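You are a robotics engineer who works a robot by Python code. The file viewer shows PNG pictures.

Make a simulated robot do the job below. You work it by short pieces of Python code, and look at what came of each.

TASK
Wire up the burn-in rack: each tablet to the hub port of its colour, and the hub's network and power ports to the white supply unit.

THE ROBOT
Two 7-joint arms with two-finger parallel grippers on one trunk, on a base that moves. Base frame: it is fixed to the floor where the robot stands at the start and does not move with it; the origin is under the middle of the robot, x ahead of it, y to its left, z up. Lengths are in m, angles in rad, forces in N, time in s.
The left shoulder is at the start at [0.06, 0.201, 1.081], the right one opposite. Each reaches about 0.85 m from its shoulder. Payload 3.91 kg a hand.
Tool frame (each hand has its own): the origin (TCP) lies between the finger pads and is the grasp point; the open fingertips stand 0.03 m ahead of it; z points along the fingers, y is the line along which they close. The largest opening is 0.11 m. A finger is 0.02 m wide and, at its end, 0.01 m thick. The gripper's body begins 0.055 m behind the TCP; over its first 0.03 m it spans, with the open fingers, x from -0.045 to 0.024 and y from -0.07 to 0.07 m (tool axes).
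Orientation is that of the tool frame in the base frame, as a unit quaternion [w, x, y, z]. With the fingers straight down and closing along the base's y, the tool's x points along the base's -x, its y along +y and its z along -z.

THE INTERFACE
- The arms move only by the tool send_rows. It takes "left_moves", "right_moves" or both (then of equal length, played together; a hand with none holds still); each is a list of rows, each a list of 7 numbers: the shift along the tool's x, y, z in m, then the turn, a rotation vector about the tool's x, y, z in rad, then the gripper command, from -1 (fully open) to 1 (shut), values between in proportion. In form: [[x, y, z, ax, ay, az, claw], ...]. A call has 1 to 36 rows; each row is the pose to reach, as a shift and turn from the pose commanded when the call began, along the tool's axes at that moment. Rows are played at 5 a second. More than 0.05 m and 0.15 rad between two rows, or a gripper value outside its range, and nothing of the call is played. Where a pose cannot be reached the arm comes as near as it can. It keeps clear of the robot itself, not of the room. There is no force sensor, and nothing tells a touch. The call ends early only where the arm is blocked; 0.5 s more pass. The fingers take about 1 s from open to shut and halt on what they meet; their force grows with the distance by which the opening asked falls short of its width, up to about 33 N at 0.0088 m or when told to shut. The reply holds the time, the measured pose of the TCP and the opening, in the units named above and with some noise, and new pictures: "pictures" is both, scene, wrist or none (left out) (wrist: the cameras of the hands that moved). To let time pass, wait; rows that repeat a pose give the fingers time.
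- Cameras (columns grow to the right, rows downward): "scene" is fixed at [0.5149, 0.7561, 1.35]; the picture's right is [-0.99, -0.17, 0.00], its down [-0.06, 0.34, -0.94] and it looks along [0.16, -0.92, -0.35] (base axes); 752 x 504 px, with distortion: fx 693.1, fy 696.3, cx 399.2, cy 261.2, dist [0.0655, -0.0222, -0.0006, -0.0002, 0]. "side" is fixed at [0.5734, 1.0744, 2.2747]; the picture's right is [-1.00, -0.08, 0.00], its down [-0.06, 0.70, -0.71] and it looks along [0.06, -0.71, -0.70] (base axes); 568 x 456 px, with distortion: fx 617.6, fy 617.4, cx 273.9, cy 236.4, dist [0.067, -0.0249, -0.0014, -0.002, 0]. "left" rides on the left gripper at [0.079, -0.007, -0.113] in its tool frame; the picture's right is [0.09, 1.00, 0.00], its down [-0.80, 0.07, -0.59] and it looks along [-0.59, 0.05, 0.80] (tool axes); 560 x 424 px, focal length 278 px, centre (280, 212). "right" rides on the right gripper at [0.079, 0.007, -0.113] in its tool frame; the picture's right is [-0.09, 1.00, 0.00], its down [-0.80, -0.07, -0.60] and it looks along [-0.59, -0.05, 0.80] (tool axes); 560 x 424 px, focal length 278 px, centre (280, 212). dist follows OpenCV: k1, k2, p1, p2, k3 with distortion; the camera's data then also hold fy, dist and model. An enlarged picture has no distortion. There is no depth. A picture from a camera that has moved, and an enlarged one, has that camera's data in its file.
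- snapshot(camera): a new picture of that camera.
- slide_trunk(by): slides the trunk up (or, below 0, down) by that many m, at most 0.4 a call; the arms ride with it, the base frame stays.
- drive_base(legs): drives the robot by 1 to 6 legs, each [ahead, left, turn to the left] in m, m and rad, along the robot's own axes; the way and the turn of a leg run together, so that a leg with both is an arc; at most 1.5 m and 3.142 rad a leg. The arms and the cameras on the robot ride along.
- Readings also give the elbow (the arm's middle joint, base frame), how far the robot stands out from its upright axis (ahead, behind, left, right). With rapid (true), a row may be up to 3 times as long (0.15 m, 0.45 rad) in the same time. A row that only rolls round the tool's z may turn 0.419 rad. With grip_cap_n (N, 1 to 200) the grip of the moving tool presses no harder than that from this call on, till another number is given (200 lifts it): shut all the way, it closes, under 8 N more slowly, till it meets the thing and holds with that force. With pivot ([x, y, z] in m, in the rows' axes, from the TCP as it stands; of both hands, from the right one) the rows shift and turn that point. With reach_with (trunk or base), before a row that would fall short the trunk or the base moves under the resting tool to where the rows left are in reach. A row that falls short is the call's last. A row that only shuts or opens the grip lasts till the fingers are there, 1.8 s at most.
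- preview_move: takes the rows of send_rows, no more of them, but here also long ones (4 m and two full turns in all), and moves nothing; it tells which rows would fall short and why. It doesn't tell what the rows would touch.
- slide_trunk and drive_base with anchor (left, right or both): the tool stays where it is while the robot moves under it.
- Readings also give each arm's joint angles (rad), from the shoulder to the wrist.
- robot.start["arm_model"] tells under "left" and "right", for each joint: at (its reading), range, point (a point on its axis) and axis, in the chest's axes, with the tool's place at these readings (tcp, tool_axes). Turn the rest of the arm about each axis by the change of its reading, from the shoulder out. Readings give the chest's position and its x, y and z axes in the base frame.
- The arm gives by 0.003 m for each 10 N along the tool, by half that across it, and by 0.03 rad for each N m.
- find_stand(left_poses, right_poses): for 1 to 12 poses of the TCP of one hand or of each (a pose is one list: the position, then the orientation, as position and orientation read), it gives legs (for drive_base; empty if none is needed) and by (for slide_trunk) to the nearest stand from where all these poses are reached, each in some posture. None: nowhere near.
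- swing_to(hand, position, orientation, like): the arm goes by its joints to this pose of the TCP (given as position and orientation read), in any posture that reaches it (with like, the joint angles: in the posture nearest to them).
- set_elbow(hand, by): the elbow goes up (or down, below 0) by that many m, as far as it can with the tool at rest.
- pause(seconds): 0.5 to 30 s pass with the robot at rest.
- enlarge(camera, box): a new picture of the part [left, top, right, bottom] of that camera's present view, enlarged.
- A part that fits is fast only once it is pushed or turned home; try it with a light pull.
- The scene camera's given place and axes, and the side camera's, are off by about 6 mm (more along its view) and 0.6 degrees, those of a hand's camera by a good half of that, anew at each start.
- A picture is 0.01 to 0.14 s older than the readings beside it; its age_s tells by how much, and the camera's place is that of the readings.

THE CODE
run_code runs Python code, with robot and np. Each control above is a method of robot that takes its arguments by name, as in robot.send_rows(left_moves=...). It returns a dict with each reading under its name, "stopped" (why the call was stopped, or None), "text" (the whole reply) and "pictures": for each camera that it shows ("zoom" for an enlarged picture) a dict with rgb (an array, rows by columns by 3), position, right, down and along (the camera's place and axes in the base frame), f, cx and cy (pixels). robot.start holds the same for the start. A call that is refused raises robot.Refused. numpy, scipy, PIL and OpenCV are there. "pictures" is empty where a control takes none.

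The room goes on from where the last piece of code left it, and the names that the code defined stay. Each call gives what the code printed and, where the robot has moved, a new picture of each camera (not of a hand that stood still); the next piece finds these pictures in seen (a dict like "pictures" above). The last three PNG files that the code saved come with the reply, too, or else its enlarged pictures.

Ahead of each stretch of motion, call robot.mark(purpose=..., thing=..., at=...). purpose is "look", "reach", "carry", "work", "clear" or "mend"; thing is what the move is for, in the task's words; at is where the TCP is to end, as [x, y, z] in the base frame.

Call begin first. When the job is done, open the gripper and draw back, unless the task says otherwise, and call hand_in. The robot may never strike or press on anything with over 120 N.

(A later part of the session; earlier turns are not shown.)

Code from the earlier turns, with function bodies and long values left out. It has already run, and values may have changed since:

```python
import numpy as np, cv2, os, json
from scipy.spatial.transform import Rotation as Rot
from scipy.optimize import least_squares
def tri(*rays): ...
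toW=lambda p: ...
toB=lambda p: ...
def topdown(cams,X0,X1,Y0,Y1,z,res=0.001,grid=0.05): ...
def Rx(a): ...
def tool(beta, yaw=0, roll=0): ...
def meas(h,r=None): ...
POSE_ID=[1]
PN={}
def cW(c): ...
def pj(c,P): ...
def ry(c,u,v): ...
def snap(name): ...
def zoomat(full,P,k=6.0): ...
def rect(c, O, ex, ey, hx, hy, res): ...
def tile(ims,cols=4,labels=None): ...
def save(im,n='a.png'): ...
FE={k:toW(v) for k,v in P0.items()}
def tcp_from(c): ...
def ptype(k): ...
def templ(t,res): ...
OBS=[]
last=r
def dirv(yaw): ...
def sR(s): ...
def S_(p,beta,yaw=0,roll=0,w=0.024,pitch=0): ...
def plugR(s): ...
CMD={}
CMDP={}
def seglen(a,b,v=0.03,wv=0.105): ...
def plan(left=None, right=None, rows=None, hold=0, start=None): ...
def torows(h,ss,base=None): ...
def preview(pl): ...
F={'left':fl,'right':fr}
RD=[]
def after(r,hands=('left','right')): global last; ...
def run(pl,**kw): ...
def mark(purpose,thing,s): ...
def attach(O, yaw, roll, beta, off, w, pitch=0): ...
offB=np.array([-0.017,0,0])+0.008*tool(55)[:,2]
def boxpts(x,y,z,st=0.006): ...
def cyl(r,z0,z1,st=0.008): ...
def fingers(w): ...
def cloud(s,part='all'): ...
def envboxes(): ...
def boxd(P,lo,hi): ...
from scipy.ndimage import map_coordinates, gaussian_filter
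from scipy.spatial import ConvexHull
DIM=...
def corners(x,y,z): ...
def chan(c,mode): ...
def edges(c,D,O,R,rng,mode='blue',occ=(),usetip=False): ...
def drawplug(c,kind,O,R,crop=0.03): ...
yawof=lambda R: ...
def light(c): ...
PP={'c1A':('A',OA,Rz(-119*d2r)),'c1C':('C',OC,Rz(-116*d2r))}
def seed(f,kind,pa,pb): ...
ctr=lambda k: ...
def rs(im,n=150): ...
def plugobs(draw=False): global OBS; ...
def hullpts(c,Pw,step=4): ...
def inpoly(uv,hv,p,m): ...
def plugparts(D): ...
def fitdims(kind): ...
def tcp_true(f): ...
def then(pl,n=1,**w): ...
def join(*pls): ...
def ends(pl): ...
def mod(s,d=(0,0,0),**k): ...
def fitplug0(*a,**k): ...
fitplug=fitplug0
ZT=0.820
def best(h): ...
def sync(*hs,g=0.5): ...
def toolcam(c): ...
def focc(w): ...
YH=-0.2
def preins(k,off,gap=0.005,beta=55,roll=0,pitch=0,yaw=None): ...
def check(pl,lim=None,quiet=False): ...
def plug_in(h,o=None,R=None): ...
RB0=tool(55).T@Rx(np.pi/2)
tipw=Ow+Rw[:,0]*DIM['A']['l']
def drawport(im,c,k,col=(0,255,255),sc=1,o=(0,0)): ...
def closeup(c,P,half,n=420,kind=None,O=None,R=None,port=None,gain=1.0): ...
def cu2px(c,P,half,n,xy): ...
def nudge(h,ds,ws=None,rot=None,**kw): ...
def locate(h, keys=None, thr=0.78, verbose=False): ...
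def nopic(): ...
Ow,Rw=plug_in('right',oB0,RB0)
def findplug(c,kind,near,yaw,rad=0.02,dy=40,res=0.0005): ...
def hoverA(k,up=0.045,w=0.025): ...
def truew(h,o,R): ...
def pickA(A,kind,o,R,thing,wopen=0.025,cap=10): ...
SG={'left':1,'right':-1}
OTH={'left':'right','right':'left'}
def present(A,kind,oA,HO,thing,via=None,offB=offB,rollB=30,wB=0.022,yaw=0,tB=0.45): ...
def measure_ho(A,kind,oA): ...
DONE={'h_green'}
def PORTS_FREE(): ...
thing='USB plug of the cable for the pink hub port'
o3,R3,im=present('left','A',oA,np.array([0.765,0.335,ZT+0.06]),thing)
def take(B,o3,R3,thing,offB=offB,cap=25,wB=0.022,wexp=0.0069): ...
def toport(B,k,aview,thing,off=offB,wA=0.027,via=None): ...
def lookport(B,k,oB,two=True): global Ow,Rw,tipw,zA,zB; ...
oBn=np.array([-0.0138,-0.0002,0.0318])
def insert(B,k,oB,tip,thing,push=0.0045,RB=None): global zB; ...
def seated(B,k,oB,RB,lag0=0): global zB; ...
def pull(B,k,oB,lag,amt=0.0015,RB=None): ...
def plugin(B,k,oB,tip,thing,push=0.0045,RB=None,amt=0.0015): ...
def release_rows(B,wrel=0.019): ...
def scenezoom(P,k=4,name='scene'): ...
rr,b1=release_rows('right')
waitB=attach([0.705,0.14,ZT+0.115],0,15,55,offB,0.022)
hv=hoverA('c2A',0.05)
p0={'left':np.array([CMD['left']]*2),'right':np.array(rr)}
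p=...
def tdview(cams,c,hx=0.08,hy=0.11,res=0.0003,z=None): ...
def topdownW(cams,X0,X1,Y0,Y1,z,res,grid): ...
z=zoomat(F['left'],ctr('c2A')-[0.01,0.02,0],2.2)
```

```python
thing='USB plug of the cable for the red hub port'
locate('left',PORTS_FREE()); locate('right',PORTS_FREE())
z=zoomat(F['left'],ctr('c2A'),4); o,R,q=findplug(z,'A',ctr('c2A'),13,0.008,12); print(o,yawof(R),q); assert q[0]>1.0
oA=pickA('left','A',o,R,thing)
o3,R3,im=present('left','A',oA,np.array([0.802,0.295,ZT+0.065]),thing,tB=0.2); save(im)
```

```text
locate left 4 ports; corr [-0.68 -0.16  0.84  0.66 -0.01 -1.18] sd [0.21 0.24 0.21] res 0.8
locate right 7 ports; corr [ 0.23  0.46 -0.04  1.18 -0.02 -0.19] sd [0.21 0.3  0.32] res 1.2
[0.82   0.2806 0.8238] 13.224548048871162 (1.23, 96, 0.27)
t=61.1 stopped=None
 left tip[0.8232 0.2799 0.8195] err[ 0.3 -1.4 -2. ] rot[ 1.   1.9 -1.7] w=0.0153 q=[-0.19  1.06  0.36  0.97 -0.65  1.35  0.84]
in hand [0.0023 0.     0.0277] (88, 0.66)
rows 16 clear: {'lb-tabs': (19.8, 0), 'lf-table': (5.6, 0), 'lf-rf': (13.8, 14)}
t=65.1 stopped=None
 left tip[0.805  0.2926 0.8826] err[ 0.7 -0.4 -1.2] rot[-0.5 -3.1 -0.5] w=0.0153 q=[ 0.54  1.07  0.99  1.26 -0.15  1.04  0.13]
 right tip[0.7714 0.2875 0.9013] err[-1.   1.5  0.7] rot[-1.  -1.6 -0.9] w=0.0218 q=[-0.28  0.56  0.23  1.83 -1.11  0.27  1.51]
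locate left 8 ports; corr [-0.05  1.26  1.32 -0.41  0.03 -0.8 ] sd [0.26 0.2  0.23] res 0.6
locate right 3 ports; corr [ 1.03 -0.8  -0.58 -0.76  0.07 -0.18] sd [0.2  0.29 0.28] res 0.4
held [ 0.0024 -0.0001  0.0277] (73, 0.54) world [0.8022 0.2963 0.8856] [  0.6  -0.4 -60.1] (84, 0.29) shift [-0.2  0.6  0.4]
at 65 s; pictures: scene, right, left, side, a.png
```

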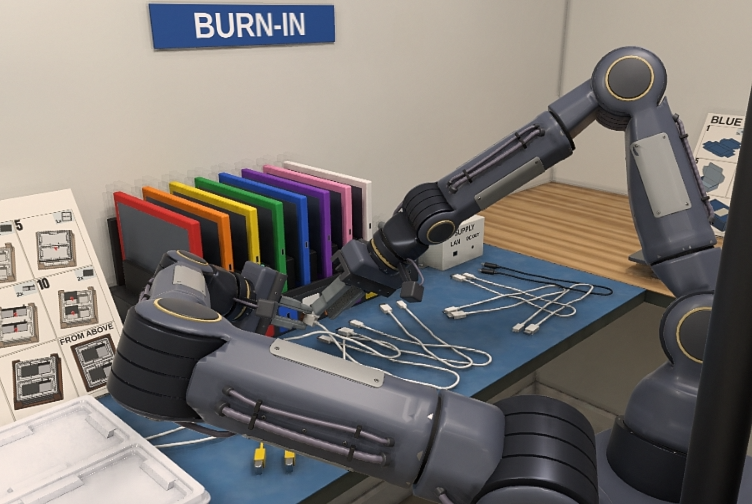

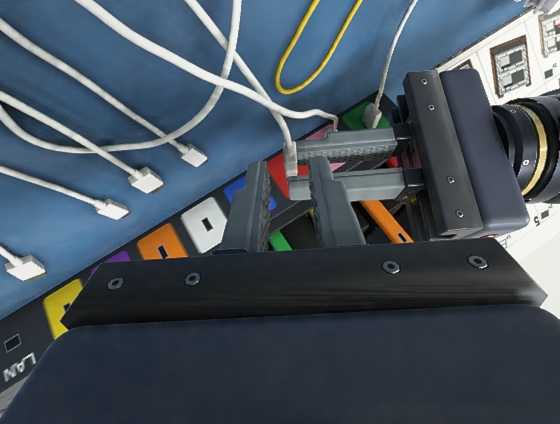

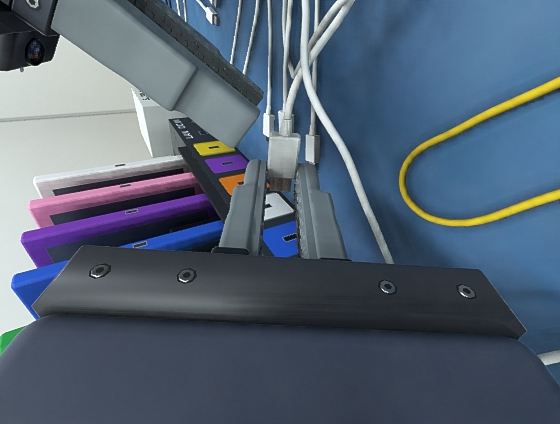

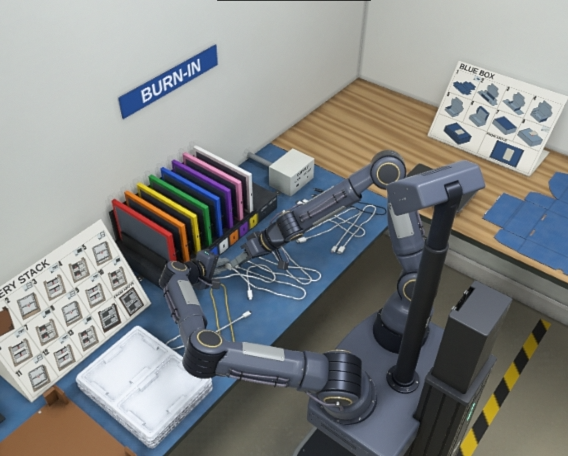

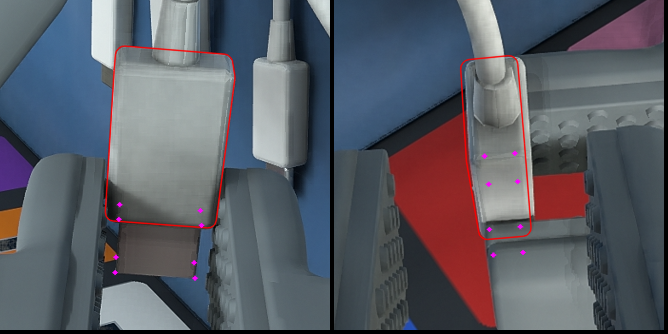

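```python
take('right',o3,R3,thing)
toport('right','h_red',S_([0.775,0.445,0.925],90,27,-52,0.026),'USB plug to the red hub port')
save(lookport('right','h_red',oBn))
```

```text
t=67.7 stopped=None
 right tip[0.79   0.2999 0.8814] err[0.2 0.4 1.5] rot[-0.7 -1.6  0.6] w=0.0070 q=[-0.31  0.65  0.18  1.77 -1.14  0.23  1.54]
rows 11 clear: {'rf-hub': (18.5, 9), 'rf-tabs': (24.6, 9), 'rf-table': (17.6, 9), 'lf-rf': (6.7, 0)}
t=71.1 stopped=None
 left tip[0.7728 0.4455 0.9236] err[-2.2  0.5 -1.4] rot[2.6 1.1 0.5] w=0.0264 q=[ 0.94  0.62  1.01  1.61 -0.01  0.81  0.28]
 right tip[0.8615 0.3157 0.846 ] err[0.4 0.1 2.7] rot[1.9 2.3 4.7] w=0.0070 q=[-0.46  0.99  0.18  1.27 -1.12  0.81  1.21]
locate right 4 ports; corr [-0.76  0.74 -1.15  0.62  0.28 -0.22] sd [0.3  0.19 0.23] res 0.5
locate left 5 ports; corr [ 0.89  0.42  0.5   0.06 -0.43  0.2 ] sd [0.35 0.25 0.26] res 0.4
tip-port [-5.41  0.73  1.33] [0.06 0.15 0.14]
at 71 s; pictures: scene, right, left, side, a.png
```

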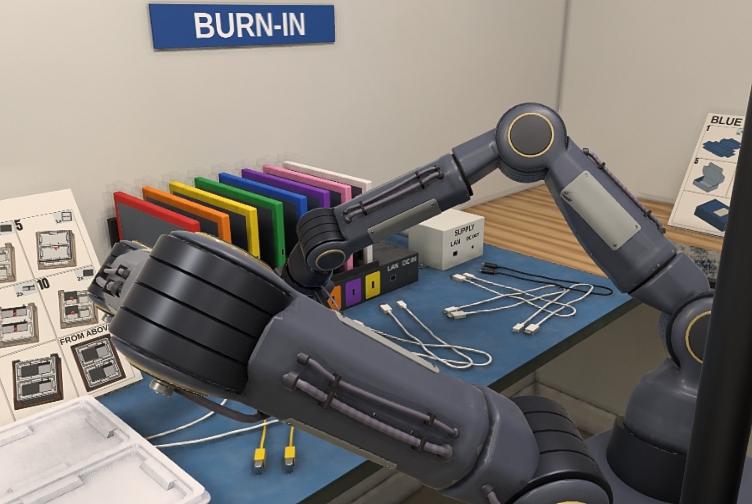

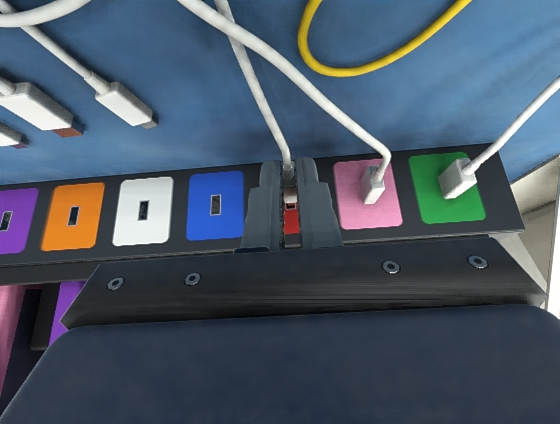

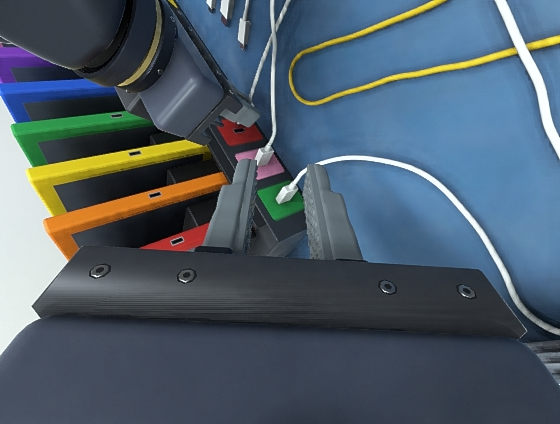

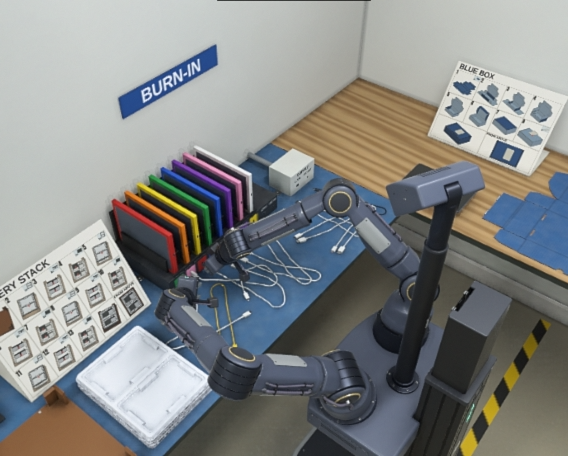

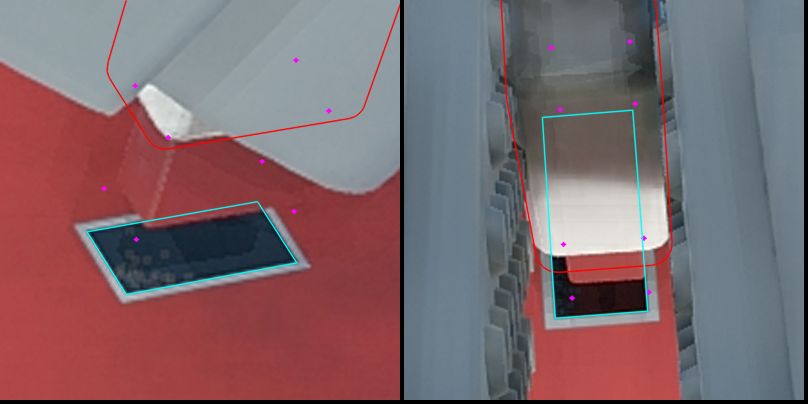

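```python
def tipfrom(B,k,pairs,half=0.006,hA=0.014,hB=0.012):
    T_=[]
    for a,b in pairs:
        P,e=tri(ry(zA,*cu2px(zA,tipw,hA,400,a)),ry(zB,*cu2px(zB,tipw,hB,400,(b[0]-404,b[1])))); T_.append(P); print(np.round((P-FE[k])*1000,2),np.round(e[0]*1000,2))
    t=np.mean(T_,0)-[0,0,half]; p_,R_=tcp_true(F[B]); o=R_.T@(t-Rw[:,0]*DIM[ptype(k)]['l']-p_); print('tip-port',np.round((t-FE[k])*1000,2),'in hand',o); return t,o
t,oB=tipfrom('right','h_red',[((116,178),(568,283)),((147,227),(646,278))])
ok=plugin('right','h_red',oB,t,'USB plug into the red hub port')
```

```text
[-6.   -1.65  6.57] 0.05
[-6.29  2.91  6.75] 0.04
tip-port [-6.14  0.63  0.66] in hand [-0.0128 -0.0003  0.0319]
t=73.2 stopped=None
 right tip[0.8758 0.3173 0.8437] err[-4.6  1.7 -0.2] rot[-2.3  4.6 -0.9] w=0.0070 q=[-0.44  1.03  0.19  1.19 -1.09  0.83  1.14]
locate right 3 ports; corr [-0.02 -1.4   0.17  0.18 -0.03 -0.3 ] sd [0.32 0.23 0.23] res 0.4
front-port [-0.03  0.02 -0.31] lag 4.6
t=73.9 stopped=None
 right tip[0.8758 0.3165 0.8437] err[ 1.5  0.8 -0.1] rot[ 2.5 -0.5 -0.5] w=0.0070 q=[-0.45  1.02  0.18  1.21 -1.1   0.81  1.16]
locate right 3 ports; corr [-0.08 -0.53  0.31 -0.4  -0.05  0.03] sd [0.32 0.23 0.23] res 0.5
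front-port [-0.12  0.05 -0.09] lag -1.4
FAST
at 74 s; pictures: scene, right, side, a.png
```

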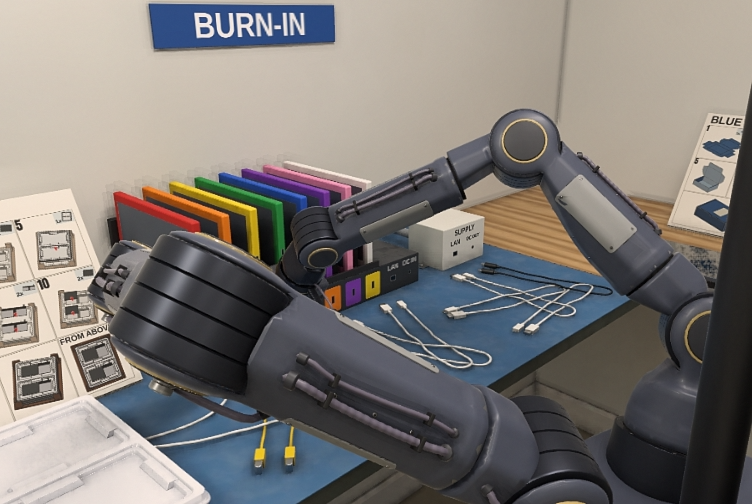

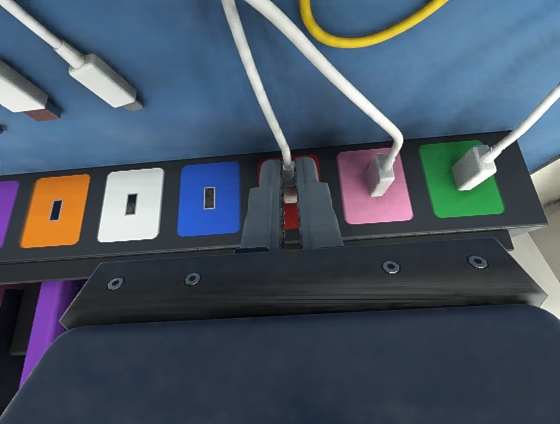

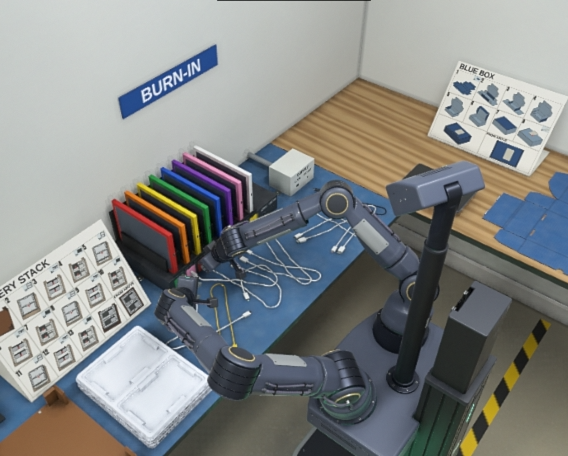

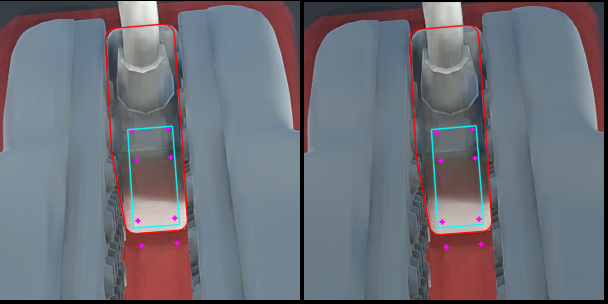

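```python
RBc=tool(55).T
offC=np.array([-0.0083,0,0.0032])
def hoverC(k,back=0.04,w=0.022,beta=55):
    kind,o,R=PP[k]; g=attach(np.r_[o[:2],ZT+DIM['C']['T']/2],yawof(R),0,beta,offC,w); return mod(g,np.array([0,0,back])-0.3*back*R[:,0])
rr,b1=release_rows('right')
hv=hoverC('c2C',0.035)
lv=S_([0.765,0.535,1.0],90,38,-55,0.026)
p0={'left':np.array([CMD['left']]*2),'right':np.array(rr)}
p=plan(left=[(1.0,lv)],right=[(0.3,mod(b1,[0,0,0.004])),(0.7,mod(hv,[0,0.01,0.015])),(1.0,hv)],start=ends(p0),hold=1)
check(p)
mark('reach','small plug of the red tablet\'s cable',hv)
r=run(join(p0,p))
locate('right',PORTS_FREE())
z=zoomat(F['right'],ctr('c2C'),4); o,R,q=findplug(z,'C',ctr('c2C'),13,0.008,12); print(o,yawof(R),q)
save(drawplug(z,'C',o,R,0))
```

```text
rows 7 clear: {'rf-hub': (12.2, 0), 'rf-tabs': (18.3, 0)}
t=76.1 stopped=None
 left tip[0.7643 0.5353 0.9999] err[-0.7  0.3 -0.1] rot[1.3 5.  0.8] w=0.0264 q=[1.21 0.47 1.14 1.52 0.14 0.94 0.29]
 right tip[0.8096 0.241  0.8616] err[-0.1 -0.3  0.1] rot[ 0.6 -3.8 -4. ] w=0.0219 q=[-0.28  0.7   0.23  1.67 -1.15  0.59  1.02]
locate right 4 ports; corr [ 0.11  0.21  0.58 -0.07 -0.16 -0.03] sd [0.22 0.24 0.24] res 0.3
[0.8285 0.2458 0.8233] 13.225385774739738 (1.22, 73, 0.6)
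at 76 s; pictures: scene, right, left, side, a.png
```

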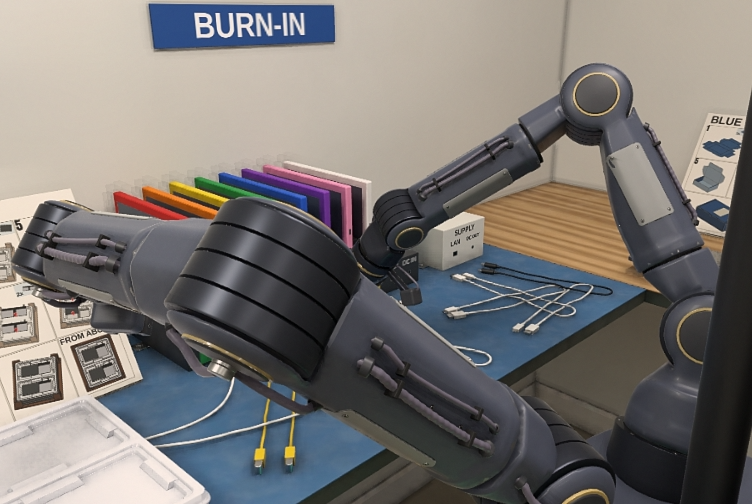

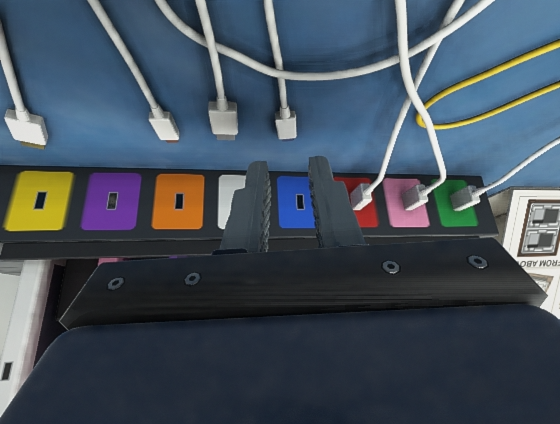

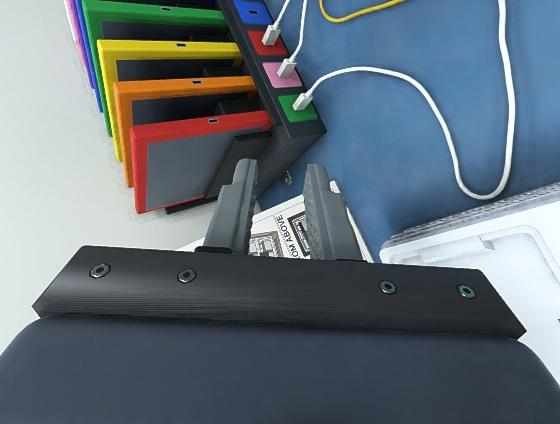

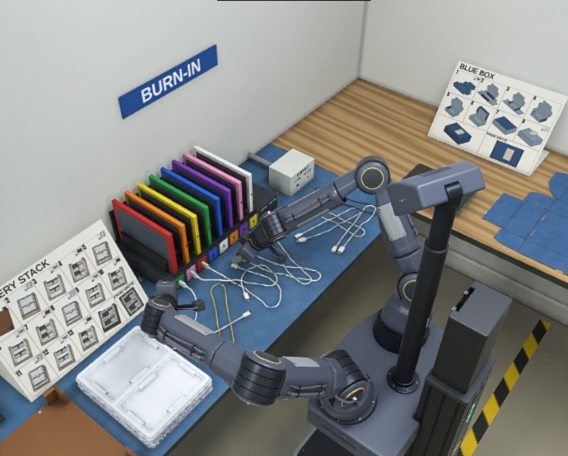

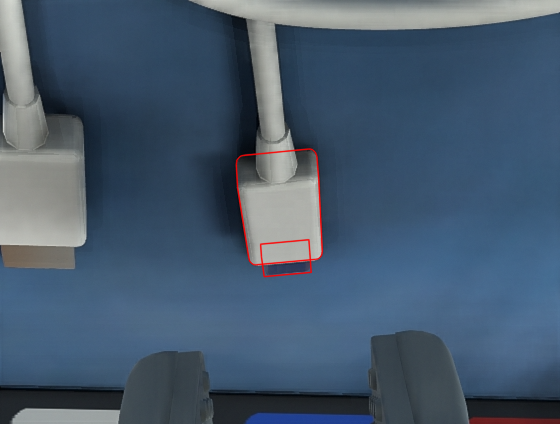

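```python
def pickC(B,o,R,thing,wopen=0.022,cap=25,beta=55,off=offC,kind='C'):
    o,R=truew(B,o,R); sync(B,g=0.9); T=DIM[kind]['T']; o[2]=ZT+T/2
    g=attach(o,CMD[B][4]+((yawof(R)-CMD[B][4]+180)%360-180),0,beta,off,wopen)
    p=then(plan(**{B:[mod(g,[0,0,0.01]),g]},hold=1),**{B:0.0})
    mark('reach',thing,g); r=run(p,grip_cap_n=cap)
    w=r[B+'_grip_width']; locate(B,PORTS_FREE()); p_,R_=tcp_true(F[B]); print('tip z',(p_+0.03*R_[:,2])[2]-ZT,'w',w)
    z=zoomat(F[B],o-R[:,0]*0.008,6)
    o2,R2,q=fitplug([z],kind,o,R,free=(0,1,5),rngs=(.002,.001,.0005),occ=[P@R_.T+p_ for P in focc(w+0.002)])
    oB=R_.T@(o2-p_); print('in hand',oB,'nominal',tool(beta).T@(-off)+[0,0,.03],'moved',np.round((o2-o)*1000,1),q)
    return oB,closeup(z,o2-R2[:,0]*0.01,0.018,400,kind,o2,R2,None,1.3)
thing="small plug of the red tablet's cable"
oC,im=pickC('right',o,R,thing); save(im)
```

```text
t=78.3 stopped=None
 right tip[0.8201 0.2446 0.828 ] err[-0.4  0.7  1.4] rot[-4.7  0.6  2.6] w=0.0112 q=[-0.29  0.78  0.18  1.64 -1.22  0.52  1.08]
locate right 3 ports; corr [ 0.66 -0.43 -1.69 -0.04  0.33  0.15] sd [0.35 0.24 0.25] res 0.4
tip z 0.00621807259904561 w 0.0112
in hand [-0.0045 -0.0002  0.0367] nominal [-0.005   0.      0.0374] moved [-0.5 -0.   0. ] (64, 0.61)
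at 78 s; pictures: scene, right, side, a.png
```

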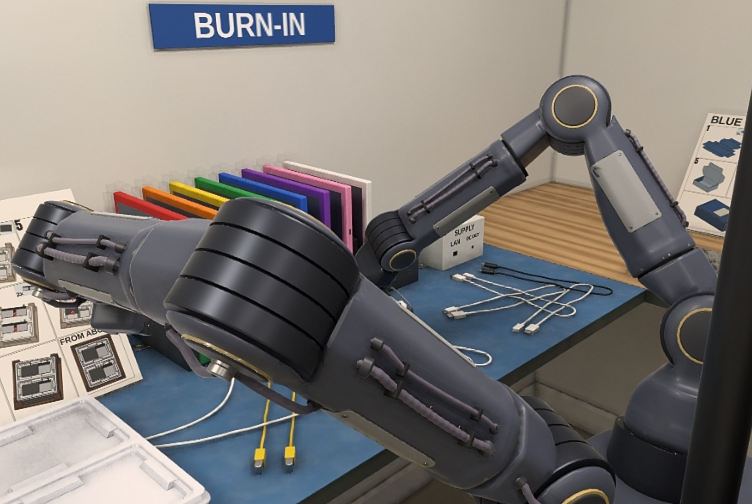

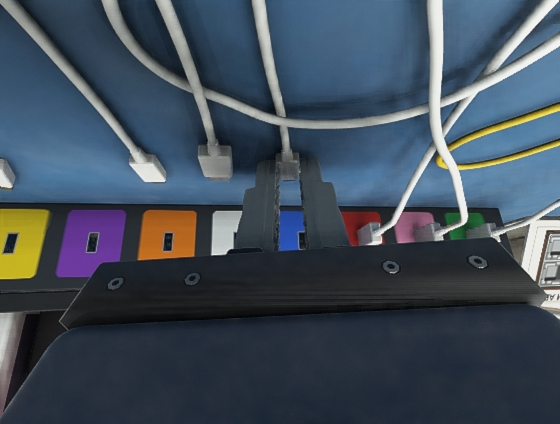

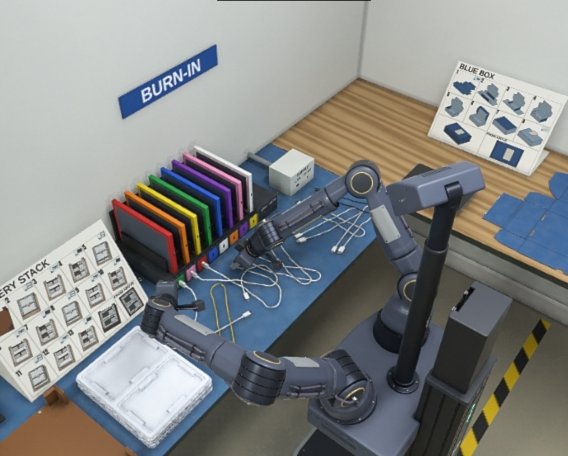

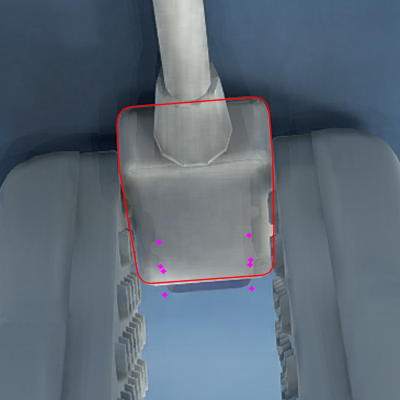

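```python
DIM['C']['l']=0.006; DIM['C']['w']=0.008
def offof(oB,beta=55): return -(tool(beta)@(np.array([oB[0],0,oB[2]])-[0,0,.03]))
def lookport(B,k,oB,two=True,RB=None,hA=0.014,hB=0.012):
    global zA,zB,tipw,Ow,Rw
    A=OTH[B]; kind=ptype(k); l=DIM[kind]['l']; RB=RB0 if RB is None else RB
    locate(B,[j for j in PORTS_FREE() if j!=k])
    Ow,Rw=plug_in(B,oB,RB); tipw=Ow+Rw[:,0]*l
    zB=zoomat(F[B],FE[k],6); ims=[closeup(zB,tipw,hB,400,kind,Ow,Rw,k,1.4)]
    if two:
        locate(A,PORTS_FREE(),0.72); zA=zoomat(F[A],FE[k],6); ims.insert(0,closeup(zA,tipw,hA,400,kind,Ow,Rw,k,1.4))
    print('tip-port',np.round((tipw-FE[k])*1000,2),'axis',np.round(Rw[:,0],4),'width dir',np.round(Rw[:,1],4))
    return tile(ims,2)
def toT(B,k,oC,thing,via=None,other=None):
    s=SG[OTH[B]]; pi_=preins(k,offof(oC),roll=90*s); c=CMD[B]
    up=mod(c,[0,0,0.025]); near=mod(pi_,[-0.022,-0.004*s,0.0],roll=86*s)
    mid=(up+near)/2; mid[0]=min(mid[0],0.825); mid[2]=max(mid[2],0.925)
    kw={B:[up]+(via or [mid])+[near,pi_]}
    if other is not None: kw[OTH[B]]=other
    p=plan(**kw,hold=1); check(p); mark('carry',thing,pi_); run(p)
toT('right','t_red',oC,"small plug to the red tablet")
save(lookport('right','t_red',oC,RB=RBc))
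```

```text
rows 19 clear: {'rf-tabs': (10.3, 17), 'rf-table': (13.9, 0)}
t=82.5 stopped=None
 right tip[0.875  0.4139 0.9644] err[-0.3  1.4 -0.3] rot[ 1.9 -0.2  4. ] w=0.0112 q=[ 0.2   1.23  0.94  1.45 -0.79 -0.26  1.1 ]
no ports seen by right
locate left 1 ports; corr [ 0.24  0.08  0.4  -0.06 -0.16  0.07] sd [0.74 0.53 0.46] res 0.1
tip-port [-5.31  1.48 -0.51] axis [1.     0.0005 0.0002] width dir [-0.0002 -0.0019  1.    ]
at 83 s; pictures: scene, right, side, a.png
```

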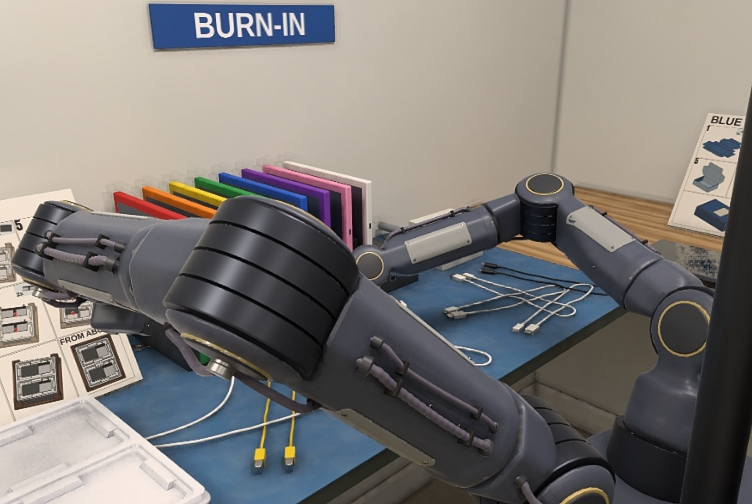

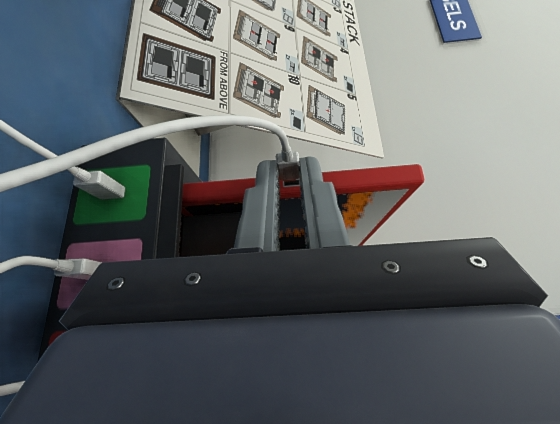

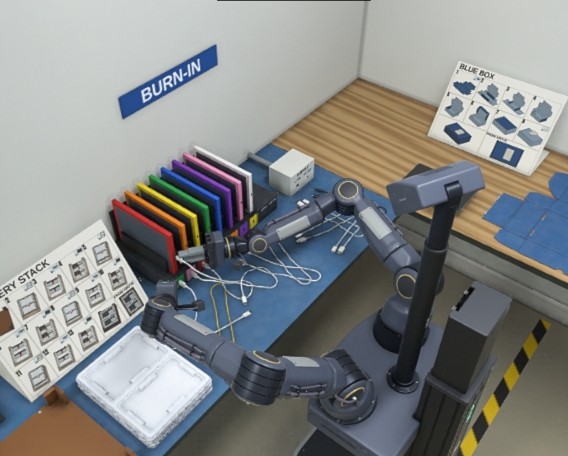

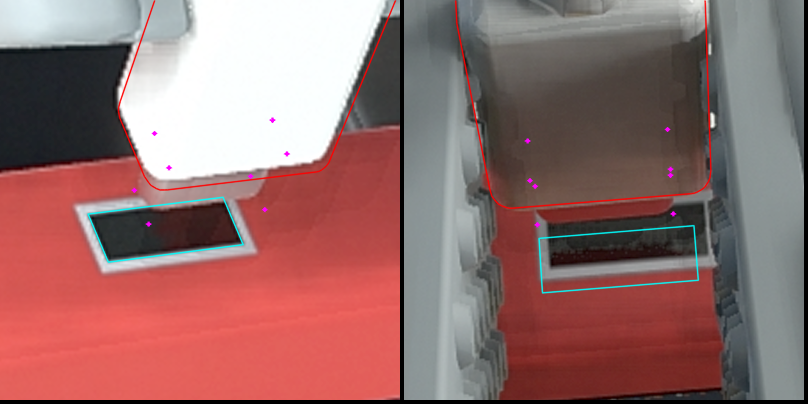

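```python
def findport_occ(c,k,occ,sr=0.003,res=0.0001):
    P=FE[k]; T,M=templ(ptype(k),res)
    hx=(T.shape[1]//2+int(sr/res))*res; hy=(T.shape[0]//2+int(sr/res))*res
    im=rect(c,P,[0,-1,0],[0,0,-1],hx,hy,res); g=np.minimum(im.max(2),130).astype(np.float32)*0.5+np.minimum(im.min(2),110).astype(np.float32)*0.5
    m=np.full(c['rgb'].shape[:2],255,np.uint8)
    for Q in occ:
        uv=pj(c,Q); cv2.fillPoly(m,[np.round(uv[ConvexHull(uv).vertices]).astype(np.int32)],0)
    m=cv2.erode(m,np.ones((5,5),np.uint8)); V=(rect(dict(c,rgb=m),P,[0,-1,0],[0,0,-1],hx,hy,res)>200).astype(np.float32)
    cc=lambda a,b:cv2.matchTemplate(a,b,cv2.TM_CCORR).astype(float)
    n=cc(V,M)+1e-6; sg=cc(V*g,M); sgg=cc(V*g*g,M); st=cc(V,M*T); stt=cc(V,M*T*T); sgt=cc(V*g,M*T)
    s=(sgt-sg*st/n)/np.sqrt(np.maximum((sgg-sg*sg/n)*(stt-st*st/n),1e-3)); s[n<0.2*M.sum()]=0; s[(stt-st*st/n)<0.1*n]=0
    j,i=np.unravel_index(s.argmax(),s.shape)
    m=(s>s.max()-0.02); m[:max(0,j-8)]=0;m[j+9:]=0;m[:,:max(0,i-8)]=0;m[:,i+9:]=0
    wj=(s-(s.max()-0.02))*m; J,I=np.indices(s.shape); j=(J*wj).sum()/wj.sum(); i=(I*wj).sum()/wj.sum()
    Q=np.array(P)+[0,-((i+T.shape[1]//2)*res-hx),-((j+T.shape[0]//2)*res-hy)]
    return Q,float(s.max()),pj(c,Q)
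def edges(c,D,O,R,rng,mode='blue',occ=(),usetip=False):
    body,tip,rel=plugparts(D); W_=lambda P:P@R.T+O
    ub,hb,sb=hullpts(c,W_(body)); ut,ht,stp=hullpts(c,W_(tip)); ur,hr,_=hullpts(c,W_(rel))
    oc=[]
    for P in (occ.get(c['name'],()) if isinstance(occ,dict) else occ):
        u=pj(c,P); oc.append((u,ConvexHull(u).vertices))
    if mode=='rgb':
        if '_rgb' not in c: c['_rgb']=[gaussian_filter(c['rgb'][...,i].astype(np.float32)/100,0.8) for i in range(3)]
        gs=c['_rgb']
    else: gs=[chan(c,mode)]
    out=[]; ss=np.arange(-rng,rng+.01,.5); behind=(O-c['pn'])@R[:,0]>0
    for P,uv,smp,ex in [(body,ub,sb,[(ur,hr)]+([] if mode=='rgb' and behind else [(ut,ht)]))]+([(tip,ut,stp,[(ub,hb)])] if usetip else []):
        for a,b,t,n in smp:
            p=uv[a]*(1-t)+uv[b]*t
            if any(inpoly(u,h,p,4) for u,h in ex+oc): continue
            q=p+ss[:,None]*n
            if q.min()<1 or q[:,0].max()>gs[0].shape[1]-2 or q[:,1].max()>gs[0].shape[0]-2: continue
            v=np.array([map_coordinates(g,[q[:,1]-.5,q[:,0]-.5],order=1) for g in gs]); d=-(v[:,4:]-v[:,:-4])
            d=np.linalg.norm(d,axis=0) if mode=='rgb' else d[0]; i=d.argmax()
            if d[i]<0.16 or i<1 or i>=len(d)-1: continue
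            lo,hi=max(0,i-3),min(len(d),i+4); wv=np.maximum(d[lo:hi]-d[i]*.5,0); s=(ss[2:-2][lo:hi]*wv).sum()/wv.sum()
            out.append((P[a]*(1-t)+P[b]*t,p+s*n,n))
    return out
def relocate(h):
    key=(h,F[h]['pid']); ob=[o for o in OBS if (o[0]['name'],o[0]['pid'])==key and o[1] in FE]
    if not ob: return
    def res(x):
        PN[key]=x; return np.r_[np.concatenate([(pj(o[0],FE[o[1]])-o[2])/0.8/o[3] for o in ob]),x[:3]/0.0009,x[3:]/0.001]
    PN[key]=least_squares(res,np.zeros(6),x_scale=0.001,loss='soft_l1',f_scale=3).x
def fparts(w):
    return [corners((-.01,.01),sorted((s*w/2,s*(w/2+t))),z) for s in(-1,1) for t,z in((.0105,(0.008,.03)),(.018,(-.055,0.008)))]
def refine(B,k,oB,RB,two=True,hA=0.014,hB=0.012):
    # joint fit: port in both views, plug body outline in both views
    global tipw,Ow,Rw
    A=OTH[B]; kind=ptype(k); D=DIM[kind]; w=last[B+'_grip_width']; oB=np.array(oB,float); cams=[(B,zB)]+([(A,zA)] if two else [])
    for it in range(2):
        for h,c in cams:
            O,R=plug_in(B,oB,RB); p_,R_=tcp_true(F[B]); occ=[P@R.T+O for P in plugparts(D)[:2]]+[P@R_.T+p_ for P in fparts(w)]
            Q,s,uv=findport_occ(c,k,occ,0.003 if it==0 else 0.0015)
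            OBS[:]=[o for o in OBS if not((o[0]['name'],o[0]['pid'])==(h,c['pid']) and o[1]==k)]
            if s>0.6: OBS.append((light(c),k,uv,0.7)); relocate(h)
            if it==1: print(h,'port score %.2f'%s,end='; ')
        O,R=plug_in(B,oB,RB); p_,R_=tcp_true(F[B]); occ=[P@R_.T+p_ for P in fparts(w+0.001)]
        O2,R2,q=fitplug([c for h,c in cams],kind,O,R,free=(0,1,2),mode='rgb',rngs=(.0015,.0008,.0004),occ=occ,prior=np.array([.0015,.001,.001,1,1,1]))
        oB=R_.T@(O2-p_)
    Ow,Rw=O2,R2; tipw=Ow+Rw[:,0]*D['l']; print(q,'in hand',oB,'tip-port',np.round((tipw-FE[k])*1000,2))
    return oB,tile(([closeup(zA,tipw,hA,400,kind,Ow,Rw,k,1.2)] if two else [])+[closeup(zB,tipw,hB,400,kind,Ow,Rw,k,1.5)],2)
oC2,im=refine('right','t_red',oC,RBc); save(im); print(PN[('right',POSE_ID[0])],PN[('left',POSE_ID[0])])
```

```text
right port score 0.97; left port score 0.97; (103, 0.35) in hand [-0.0048 -0.0001  0.0369] tip-port [-4.32  0.19 -1.03]
[ 0.0005 -0.0013 -0.0006 -0.0001  0.0001 -0.0003] [ 0.0003  0.0001  0.0004 -0.0001 -0.0002  0.0001]
at 83 s; pictures: a.png
```

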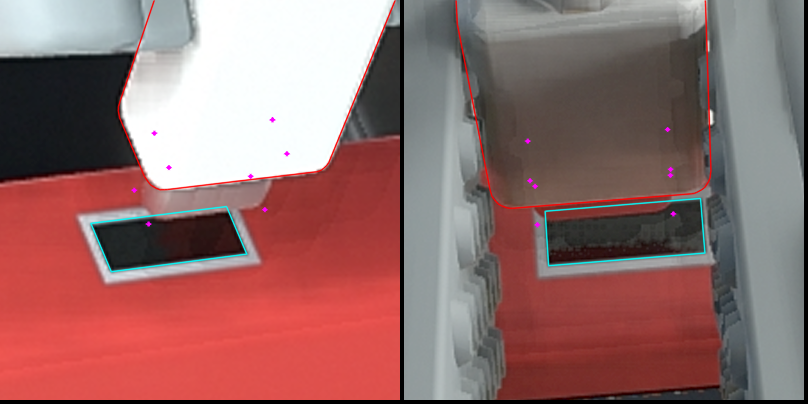

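```python
def after(r,hands=('left','right')):
    global last
    last=r; POSE_ID[0]+=1; s='t=%.1f stopped=%s'%(r['time_s'],r['stopped'])
    for h in ('left','right'):
        old=F[h]; F[h]=snap(h); p,R=tcp_from(F[h]); pc,Rc=CMDP[h]; pm,Rm=meas(h,r)
        if h not in hands and np.linalg.norm(old['pn']-F[h]['pn'])<0.0004 and (h,old['pid']) in PN: PN[(h,POSE_ID[0])]=PN[(h,old['pid'])]
        RD.append((h,F[h]['pn'],F[h]['Rn'],pm,Rm,pc,Rc))
        if h in hands: s+='\n %s tip%s err%s rot%s w=%.4f q=%s el%s'%(h,np.round(p+0.03*R[:,2],4),np.round((p+0.03*R[:,2]-pc-0.03*Rc[:,2])*1000,1),np.round(Rot.from_matrix(R@Rc.T).as_rotvec()*1000),r[h+'_grip_width'],np.round(r[h+'_joint angles'],1),np.round(toW(r[h+'_elbow']),2))
    print(s)
REF={}
def seatedT(B,k,RB,guess):
    # plug's depth from the other hand's camera
    A=OTH[B]; ax=dirv(YH); kind=ptype(k); za=zoomat(F[A],FE[k],6); zb=zoomat(F[B],FE[k],6); w=last[B+'_grip_width']
    R=REF['R']; bs=None
    for x0 in guess:
        O=FE[k]+ax*x0; pt=O-REF['Rt']@REF['oB']; occ=[P@REF['Rt'].T+pt for P in fparts(w+0.001)]
        O2,R2,q=fitplug([za],kind,O,R,free=(0,1),mode='rgb',rngs=(.0015,.0008,.0004),occ=occ,prior=np.array([.003,.001,.001,1,1,1]))
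        sc_=q[0]/(q[1]+0.3)
        if bs is None or sc_>bs[0]: bs=(sc_,O2,q)
    _,O2,q=bs; x=(O2-FE[k])@ax; lag=(CMDP[B][0]-REF['cmd'])@ax-(O2-REF['O'])@ax
    print('front-port %.2f'%(x*1000),q,'lag %.1f'%(lag*1000))
    return x,lag,[closeup(za,FE[k]-ax*0.004,0.016,300,kind,O2,R,None,1.0),closeup(toolcam(zb),REF['oB']-RB[:,0]*0.006,0.016,300,kind,REF['oB'],RB,None,1.4)]
def insertT(B,k,oB,thing,RB=RBc,push=0.0035):
    l=DIM[ptype(k)]['l']; ax=dirv(YH); sync(B,g=0.8); REF.update(R=Rw,O=Ow,oB=oB,Rt=tcp_true(F[B])[1],cmd=CMDP[B][0].copy())
    d=FE[k]-tipw; g=d@ax; lat=d-g*ax; assert np.linalg.norm(lat)<0.0045 and 0.002<g<0.010,d
    xs=[max(0,g-0.004),max(0.0005,g-0.0025),g-0.0008]+list(np.arange(g+0.001,g+l+push-0.001,0.002))+[g+l+push]
    if np.linalg.norm(lat)>0.002: xs=[0]+xs
    mark('work',thing,mod(CMD[B],lat+ax*(g+l)))
    nudge(B,[lat+ax*x for x in xs]+[lat+ax*xs[-1]])
    return seatedT(B,k,RB,(-0.006,-0.003,0,0.002))
x,lag,ims=insertT('right','t_red',oC2,'small plug into the red tablet'); save(tile(ims,2))
```

```text
t=84.7 stopped=None
 right tip[0.8824 0.4141 0.9661] err[-7.   1.7  1.1] rot[ 1. -3. 14.] w=0.0112 q=[ 0.2  1.3  1.   1.4 -0.9 -0.2  1.1] el[ 0.6  -0.05  1.02]
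front-port -1.01 (55, 0.33) lag 4.5
at 85 s; pictures: scene, right, side, a.png
```

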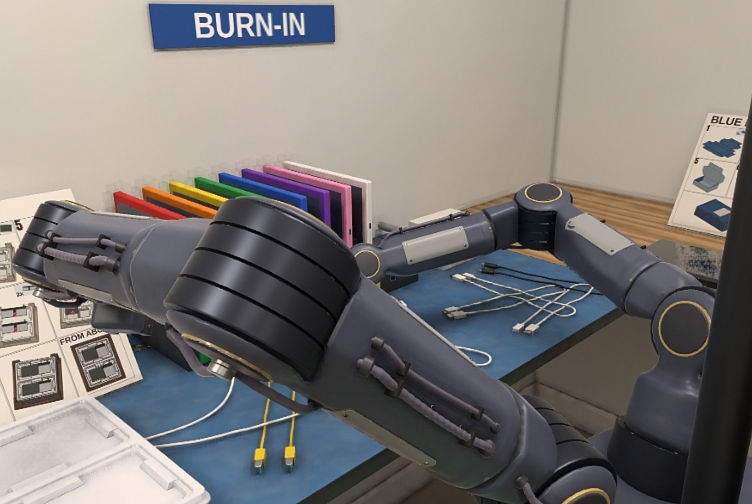

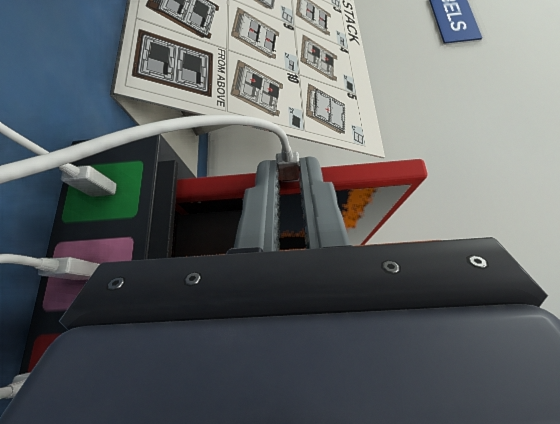

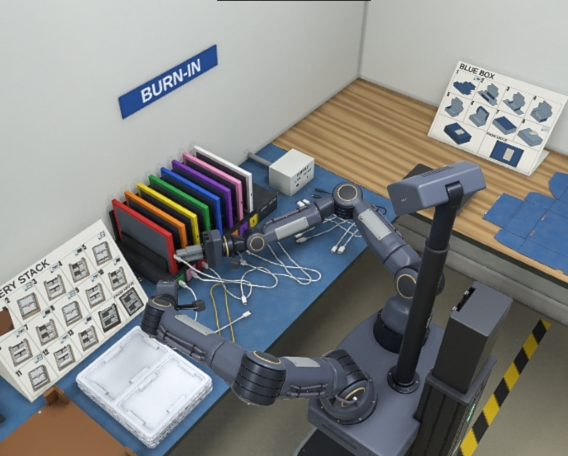

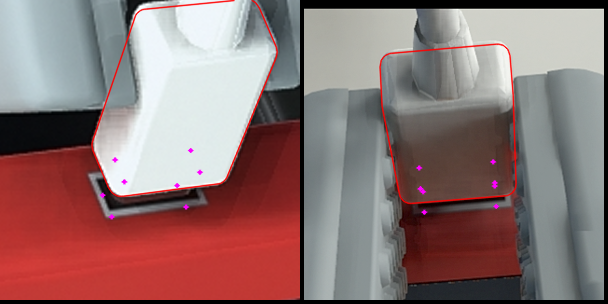

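```python
def gapT(B,k,oB,RB=RBc,n=400):
    A=OTH[B]; ax=dirv(YH); kind=ptype(k); D=DIM[kind]; za=zoomat(F[A],FE[k],6); zb=zoomat(F[B],FE[k],6); w=last[B+'_grip_width']
    x,lag,_=seatedT(B,k,RB,(-0.006,-0.003,0,0.002)); O=FE[k]+ax*x; R=REF['R']
    Q,s,uv=findport_occ(za,k,[P@R.T+O for P in plugparts(D)[:2]],0.005); o_,d_=ry(za,*uv); Pn=o_+d_*(FE[k][1]-o_[1])/d_[1]
    print('port moved',np.round((Pn-FE[k])*1000,2),'score %.2f'%s,'gap %.2f'%((Pn-O)@ax*1000))
    return tile([closeup(za,FE[k],0.011,n,None,gain=0.8),closeup(toolcam(zb),oB+RB[:,0]*0.002,0.011,n,kind,oB,RB,None,1.8)],2)
save(gapT('right','t_red',oC2,n=500))
```

```text
front-port -1.01 (55, 0.34) lag 4.5
port moved [0.45 0.   3.15] score 0.66 gap 1.46
at 85 s; pictures: a.png
```

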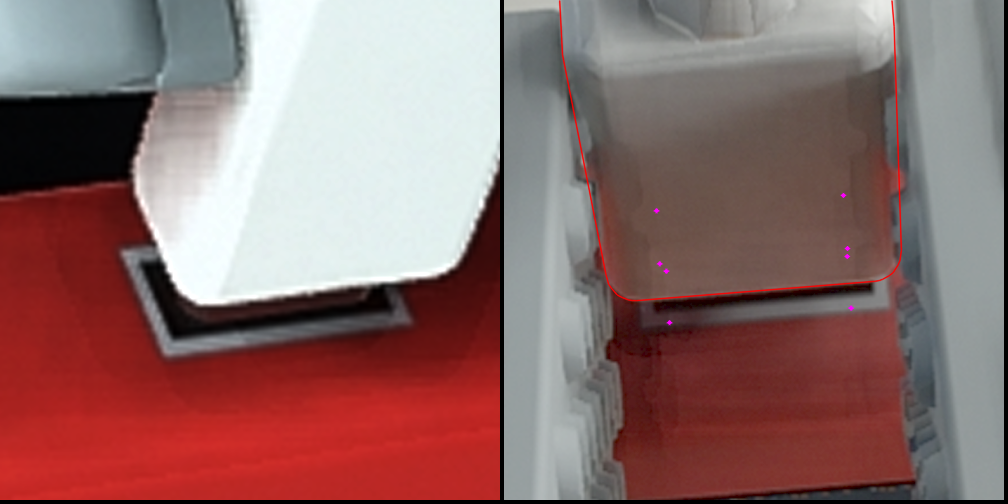

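```python
ax=dirv(YH)
nudge('right',[ax*0.0015,ax*0.003,ax*0.004,ax*0.004])
save(gapT('right','t_red',oC2,n=400))
```

```text
t=85.6 stopped=None
 right tip[0.8874 0.4132 0.9647] err[-6.   0.9 -0.3] rot[ 1. -0. 13.] w=0.0112 q=[ 0.2  1.3  1.   1.4 -0.9 -0.2  1.1] el[ 0.6  -0.05  1.01]
front-port 3.13 (52, 0.32) lag 4.4
port moved [-5.47  0.    7.18] score 0.60 gap -8.60
at 86 s; pictures: scene, right, side, a.png
```

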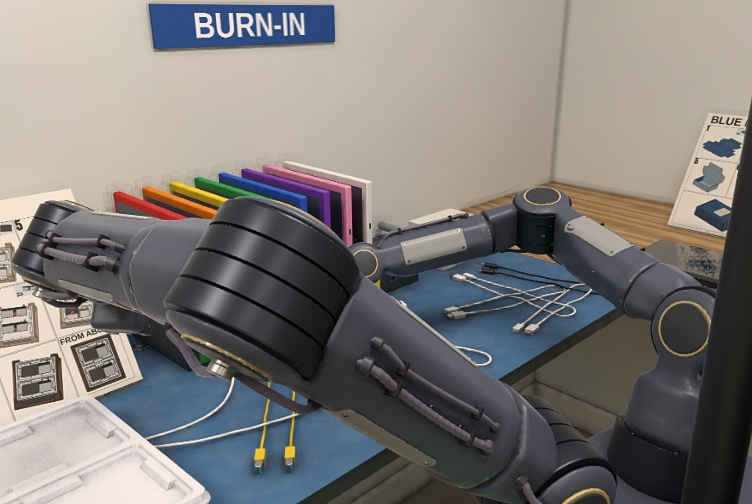

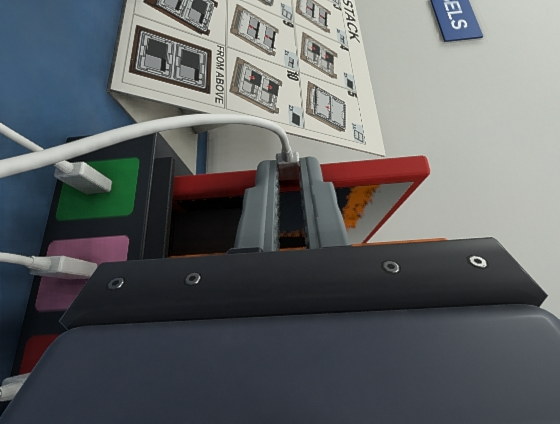

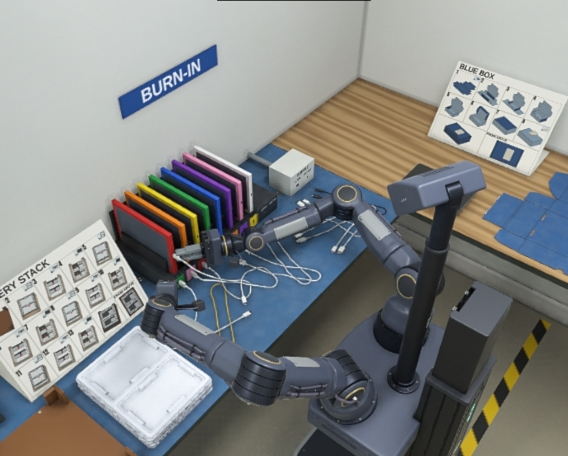

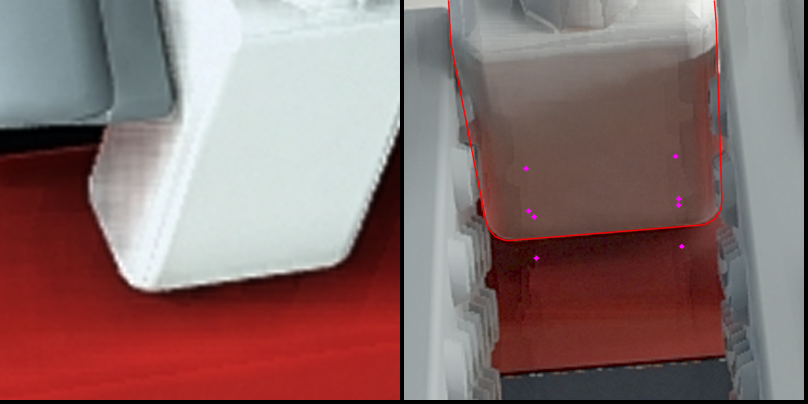

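```python
def tabshift(A,k,ref):
    # slide of the tablet along X, from its edge above the port, in the other hand's camera
    c=zoomat(F[A],FE[k],6); P=FE[k]+[0,0,0.017]; prof=lambda cc,dx:rect(cc,P+[dx,0,0],[0,-1,0],[0,0,-1],0.009,0.005,0.0002).astype(float).mean(0)
    a=prof(ref,0); xs=np.arange(-0.002,0.0061,0.0001); e=[np.abs(np.diff(prof(c,x),axis=0)-np.diff(a,axis=0)).sum() for x in xs]; return xs[int(np.argmin(e))]
print('tablet',tabshift('left','t_red',zA))
nudge('right',[-ax*0.003,-ax*0.006,-ax*0.006])
x,lag,ims=seatedT('right','t_red',RBc,(0,0.002,0.003)); print('tablet',tabshift('left','t_red',zA)); save(tile(ims,2))
```

```text
tablet 0.0026000000000000016
t=86.3 stopped=None
 right tip[0.887  0.4134 0.9658] err[-0.4  1.1  0.8] rot[ 4. -2.  2.] w=0.0112 q=[ 0.2  1.3  1.   1.4 -0.9 -0.2  1.1] el[ 0.6  -0.05  1.02]
front-port -0.25 (31, 0.14) lag 1.7
tablet 0.005500000000000003
at 86 s; pictures: scene, side, a.png
```

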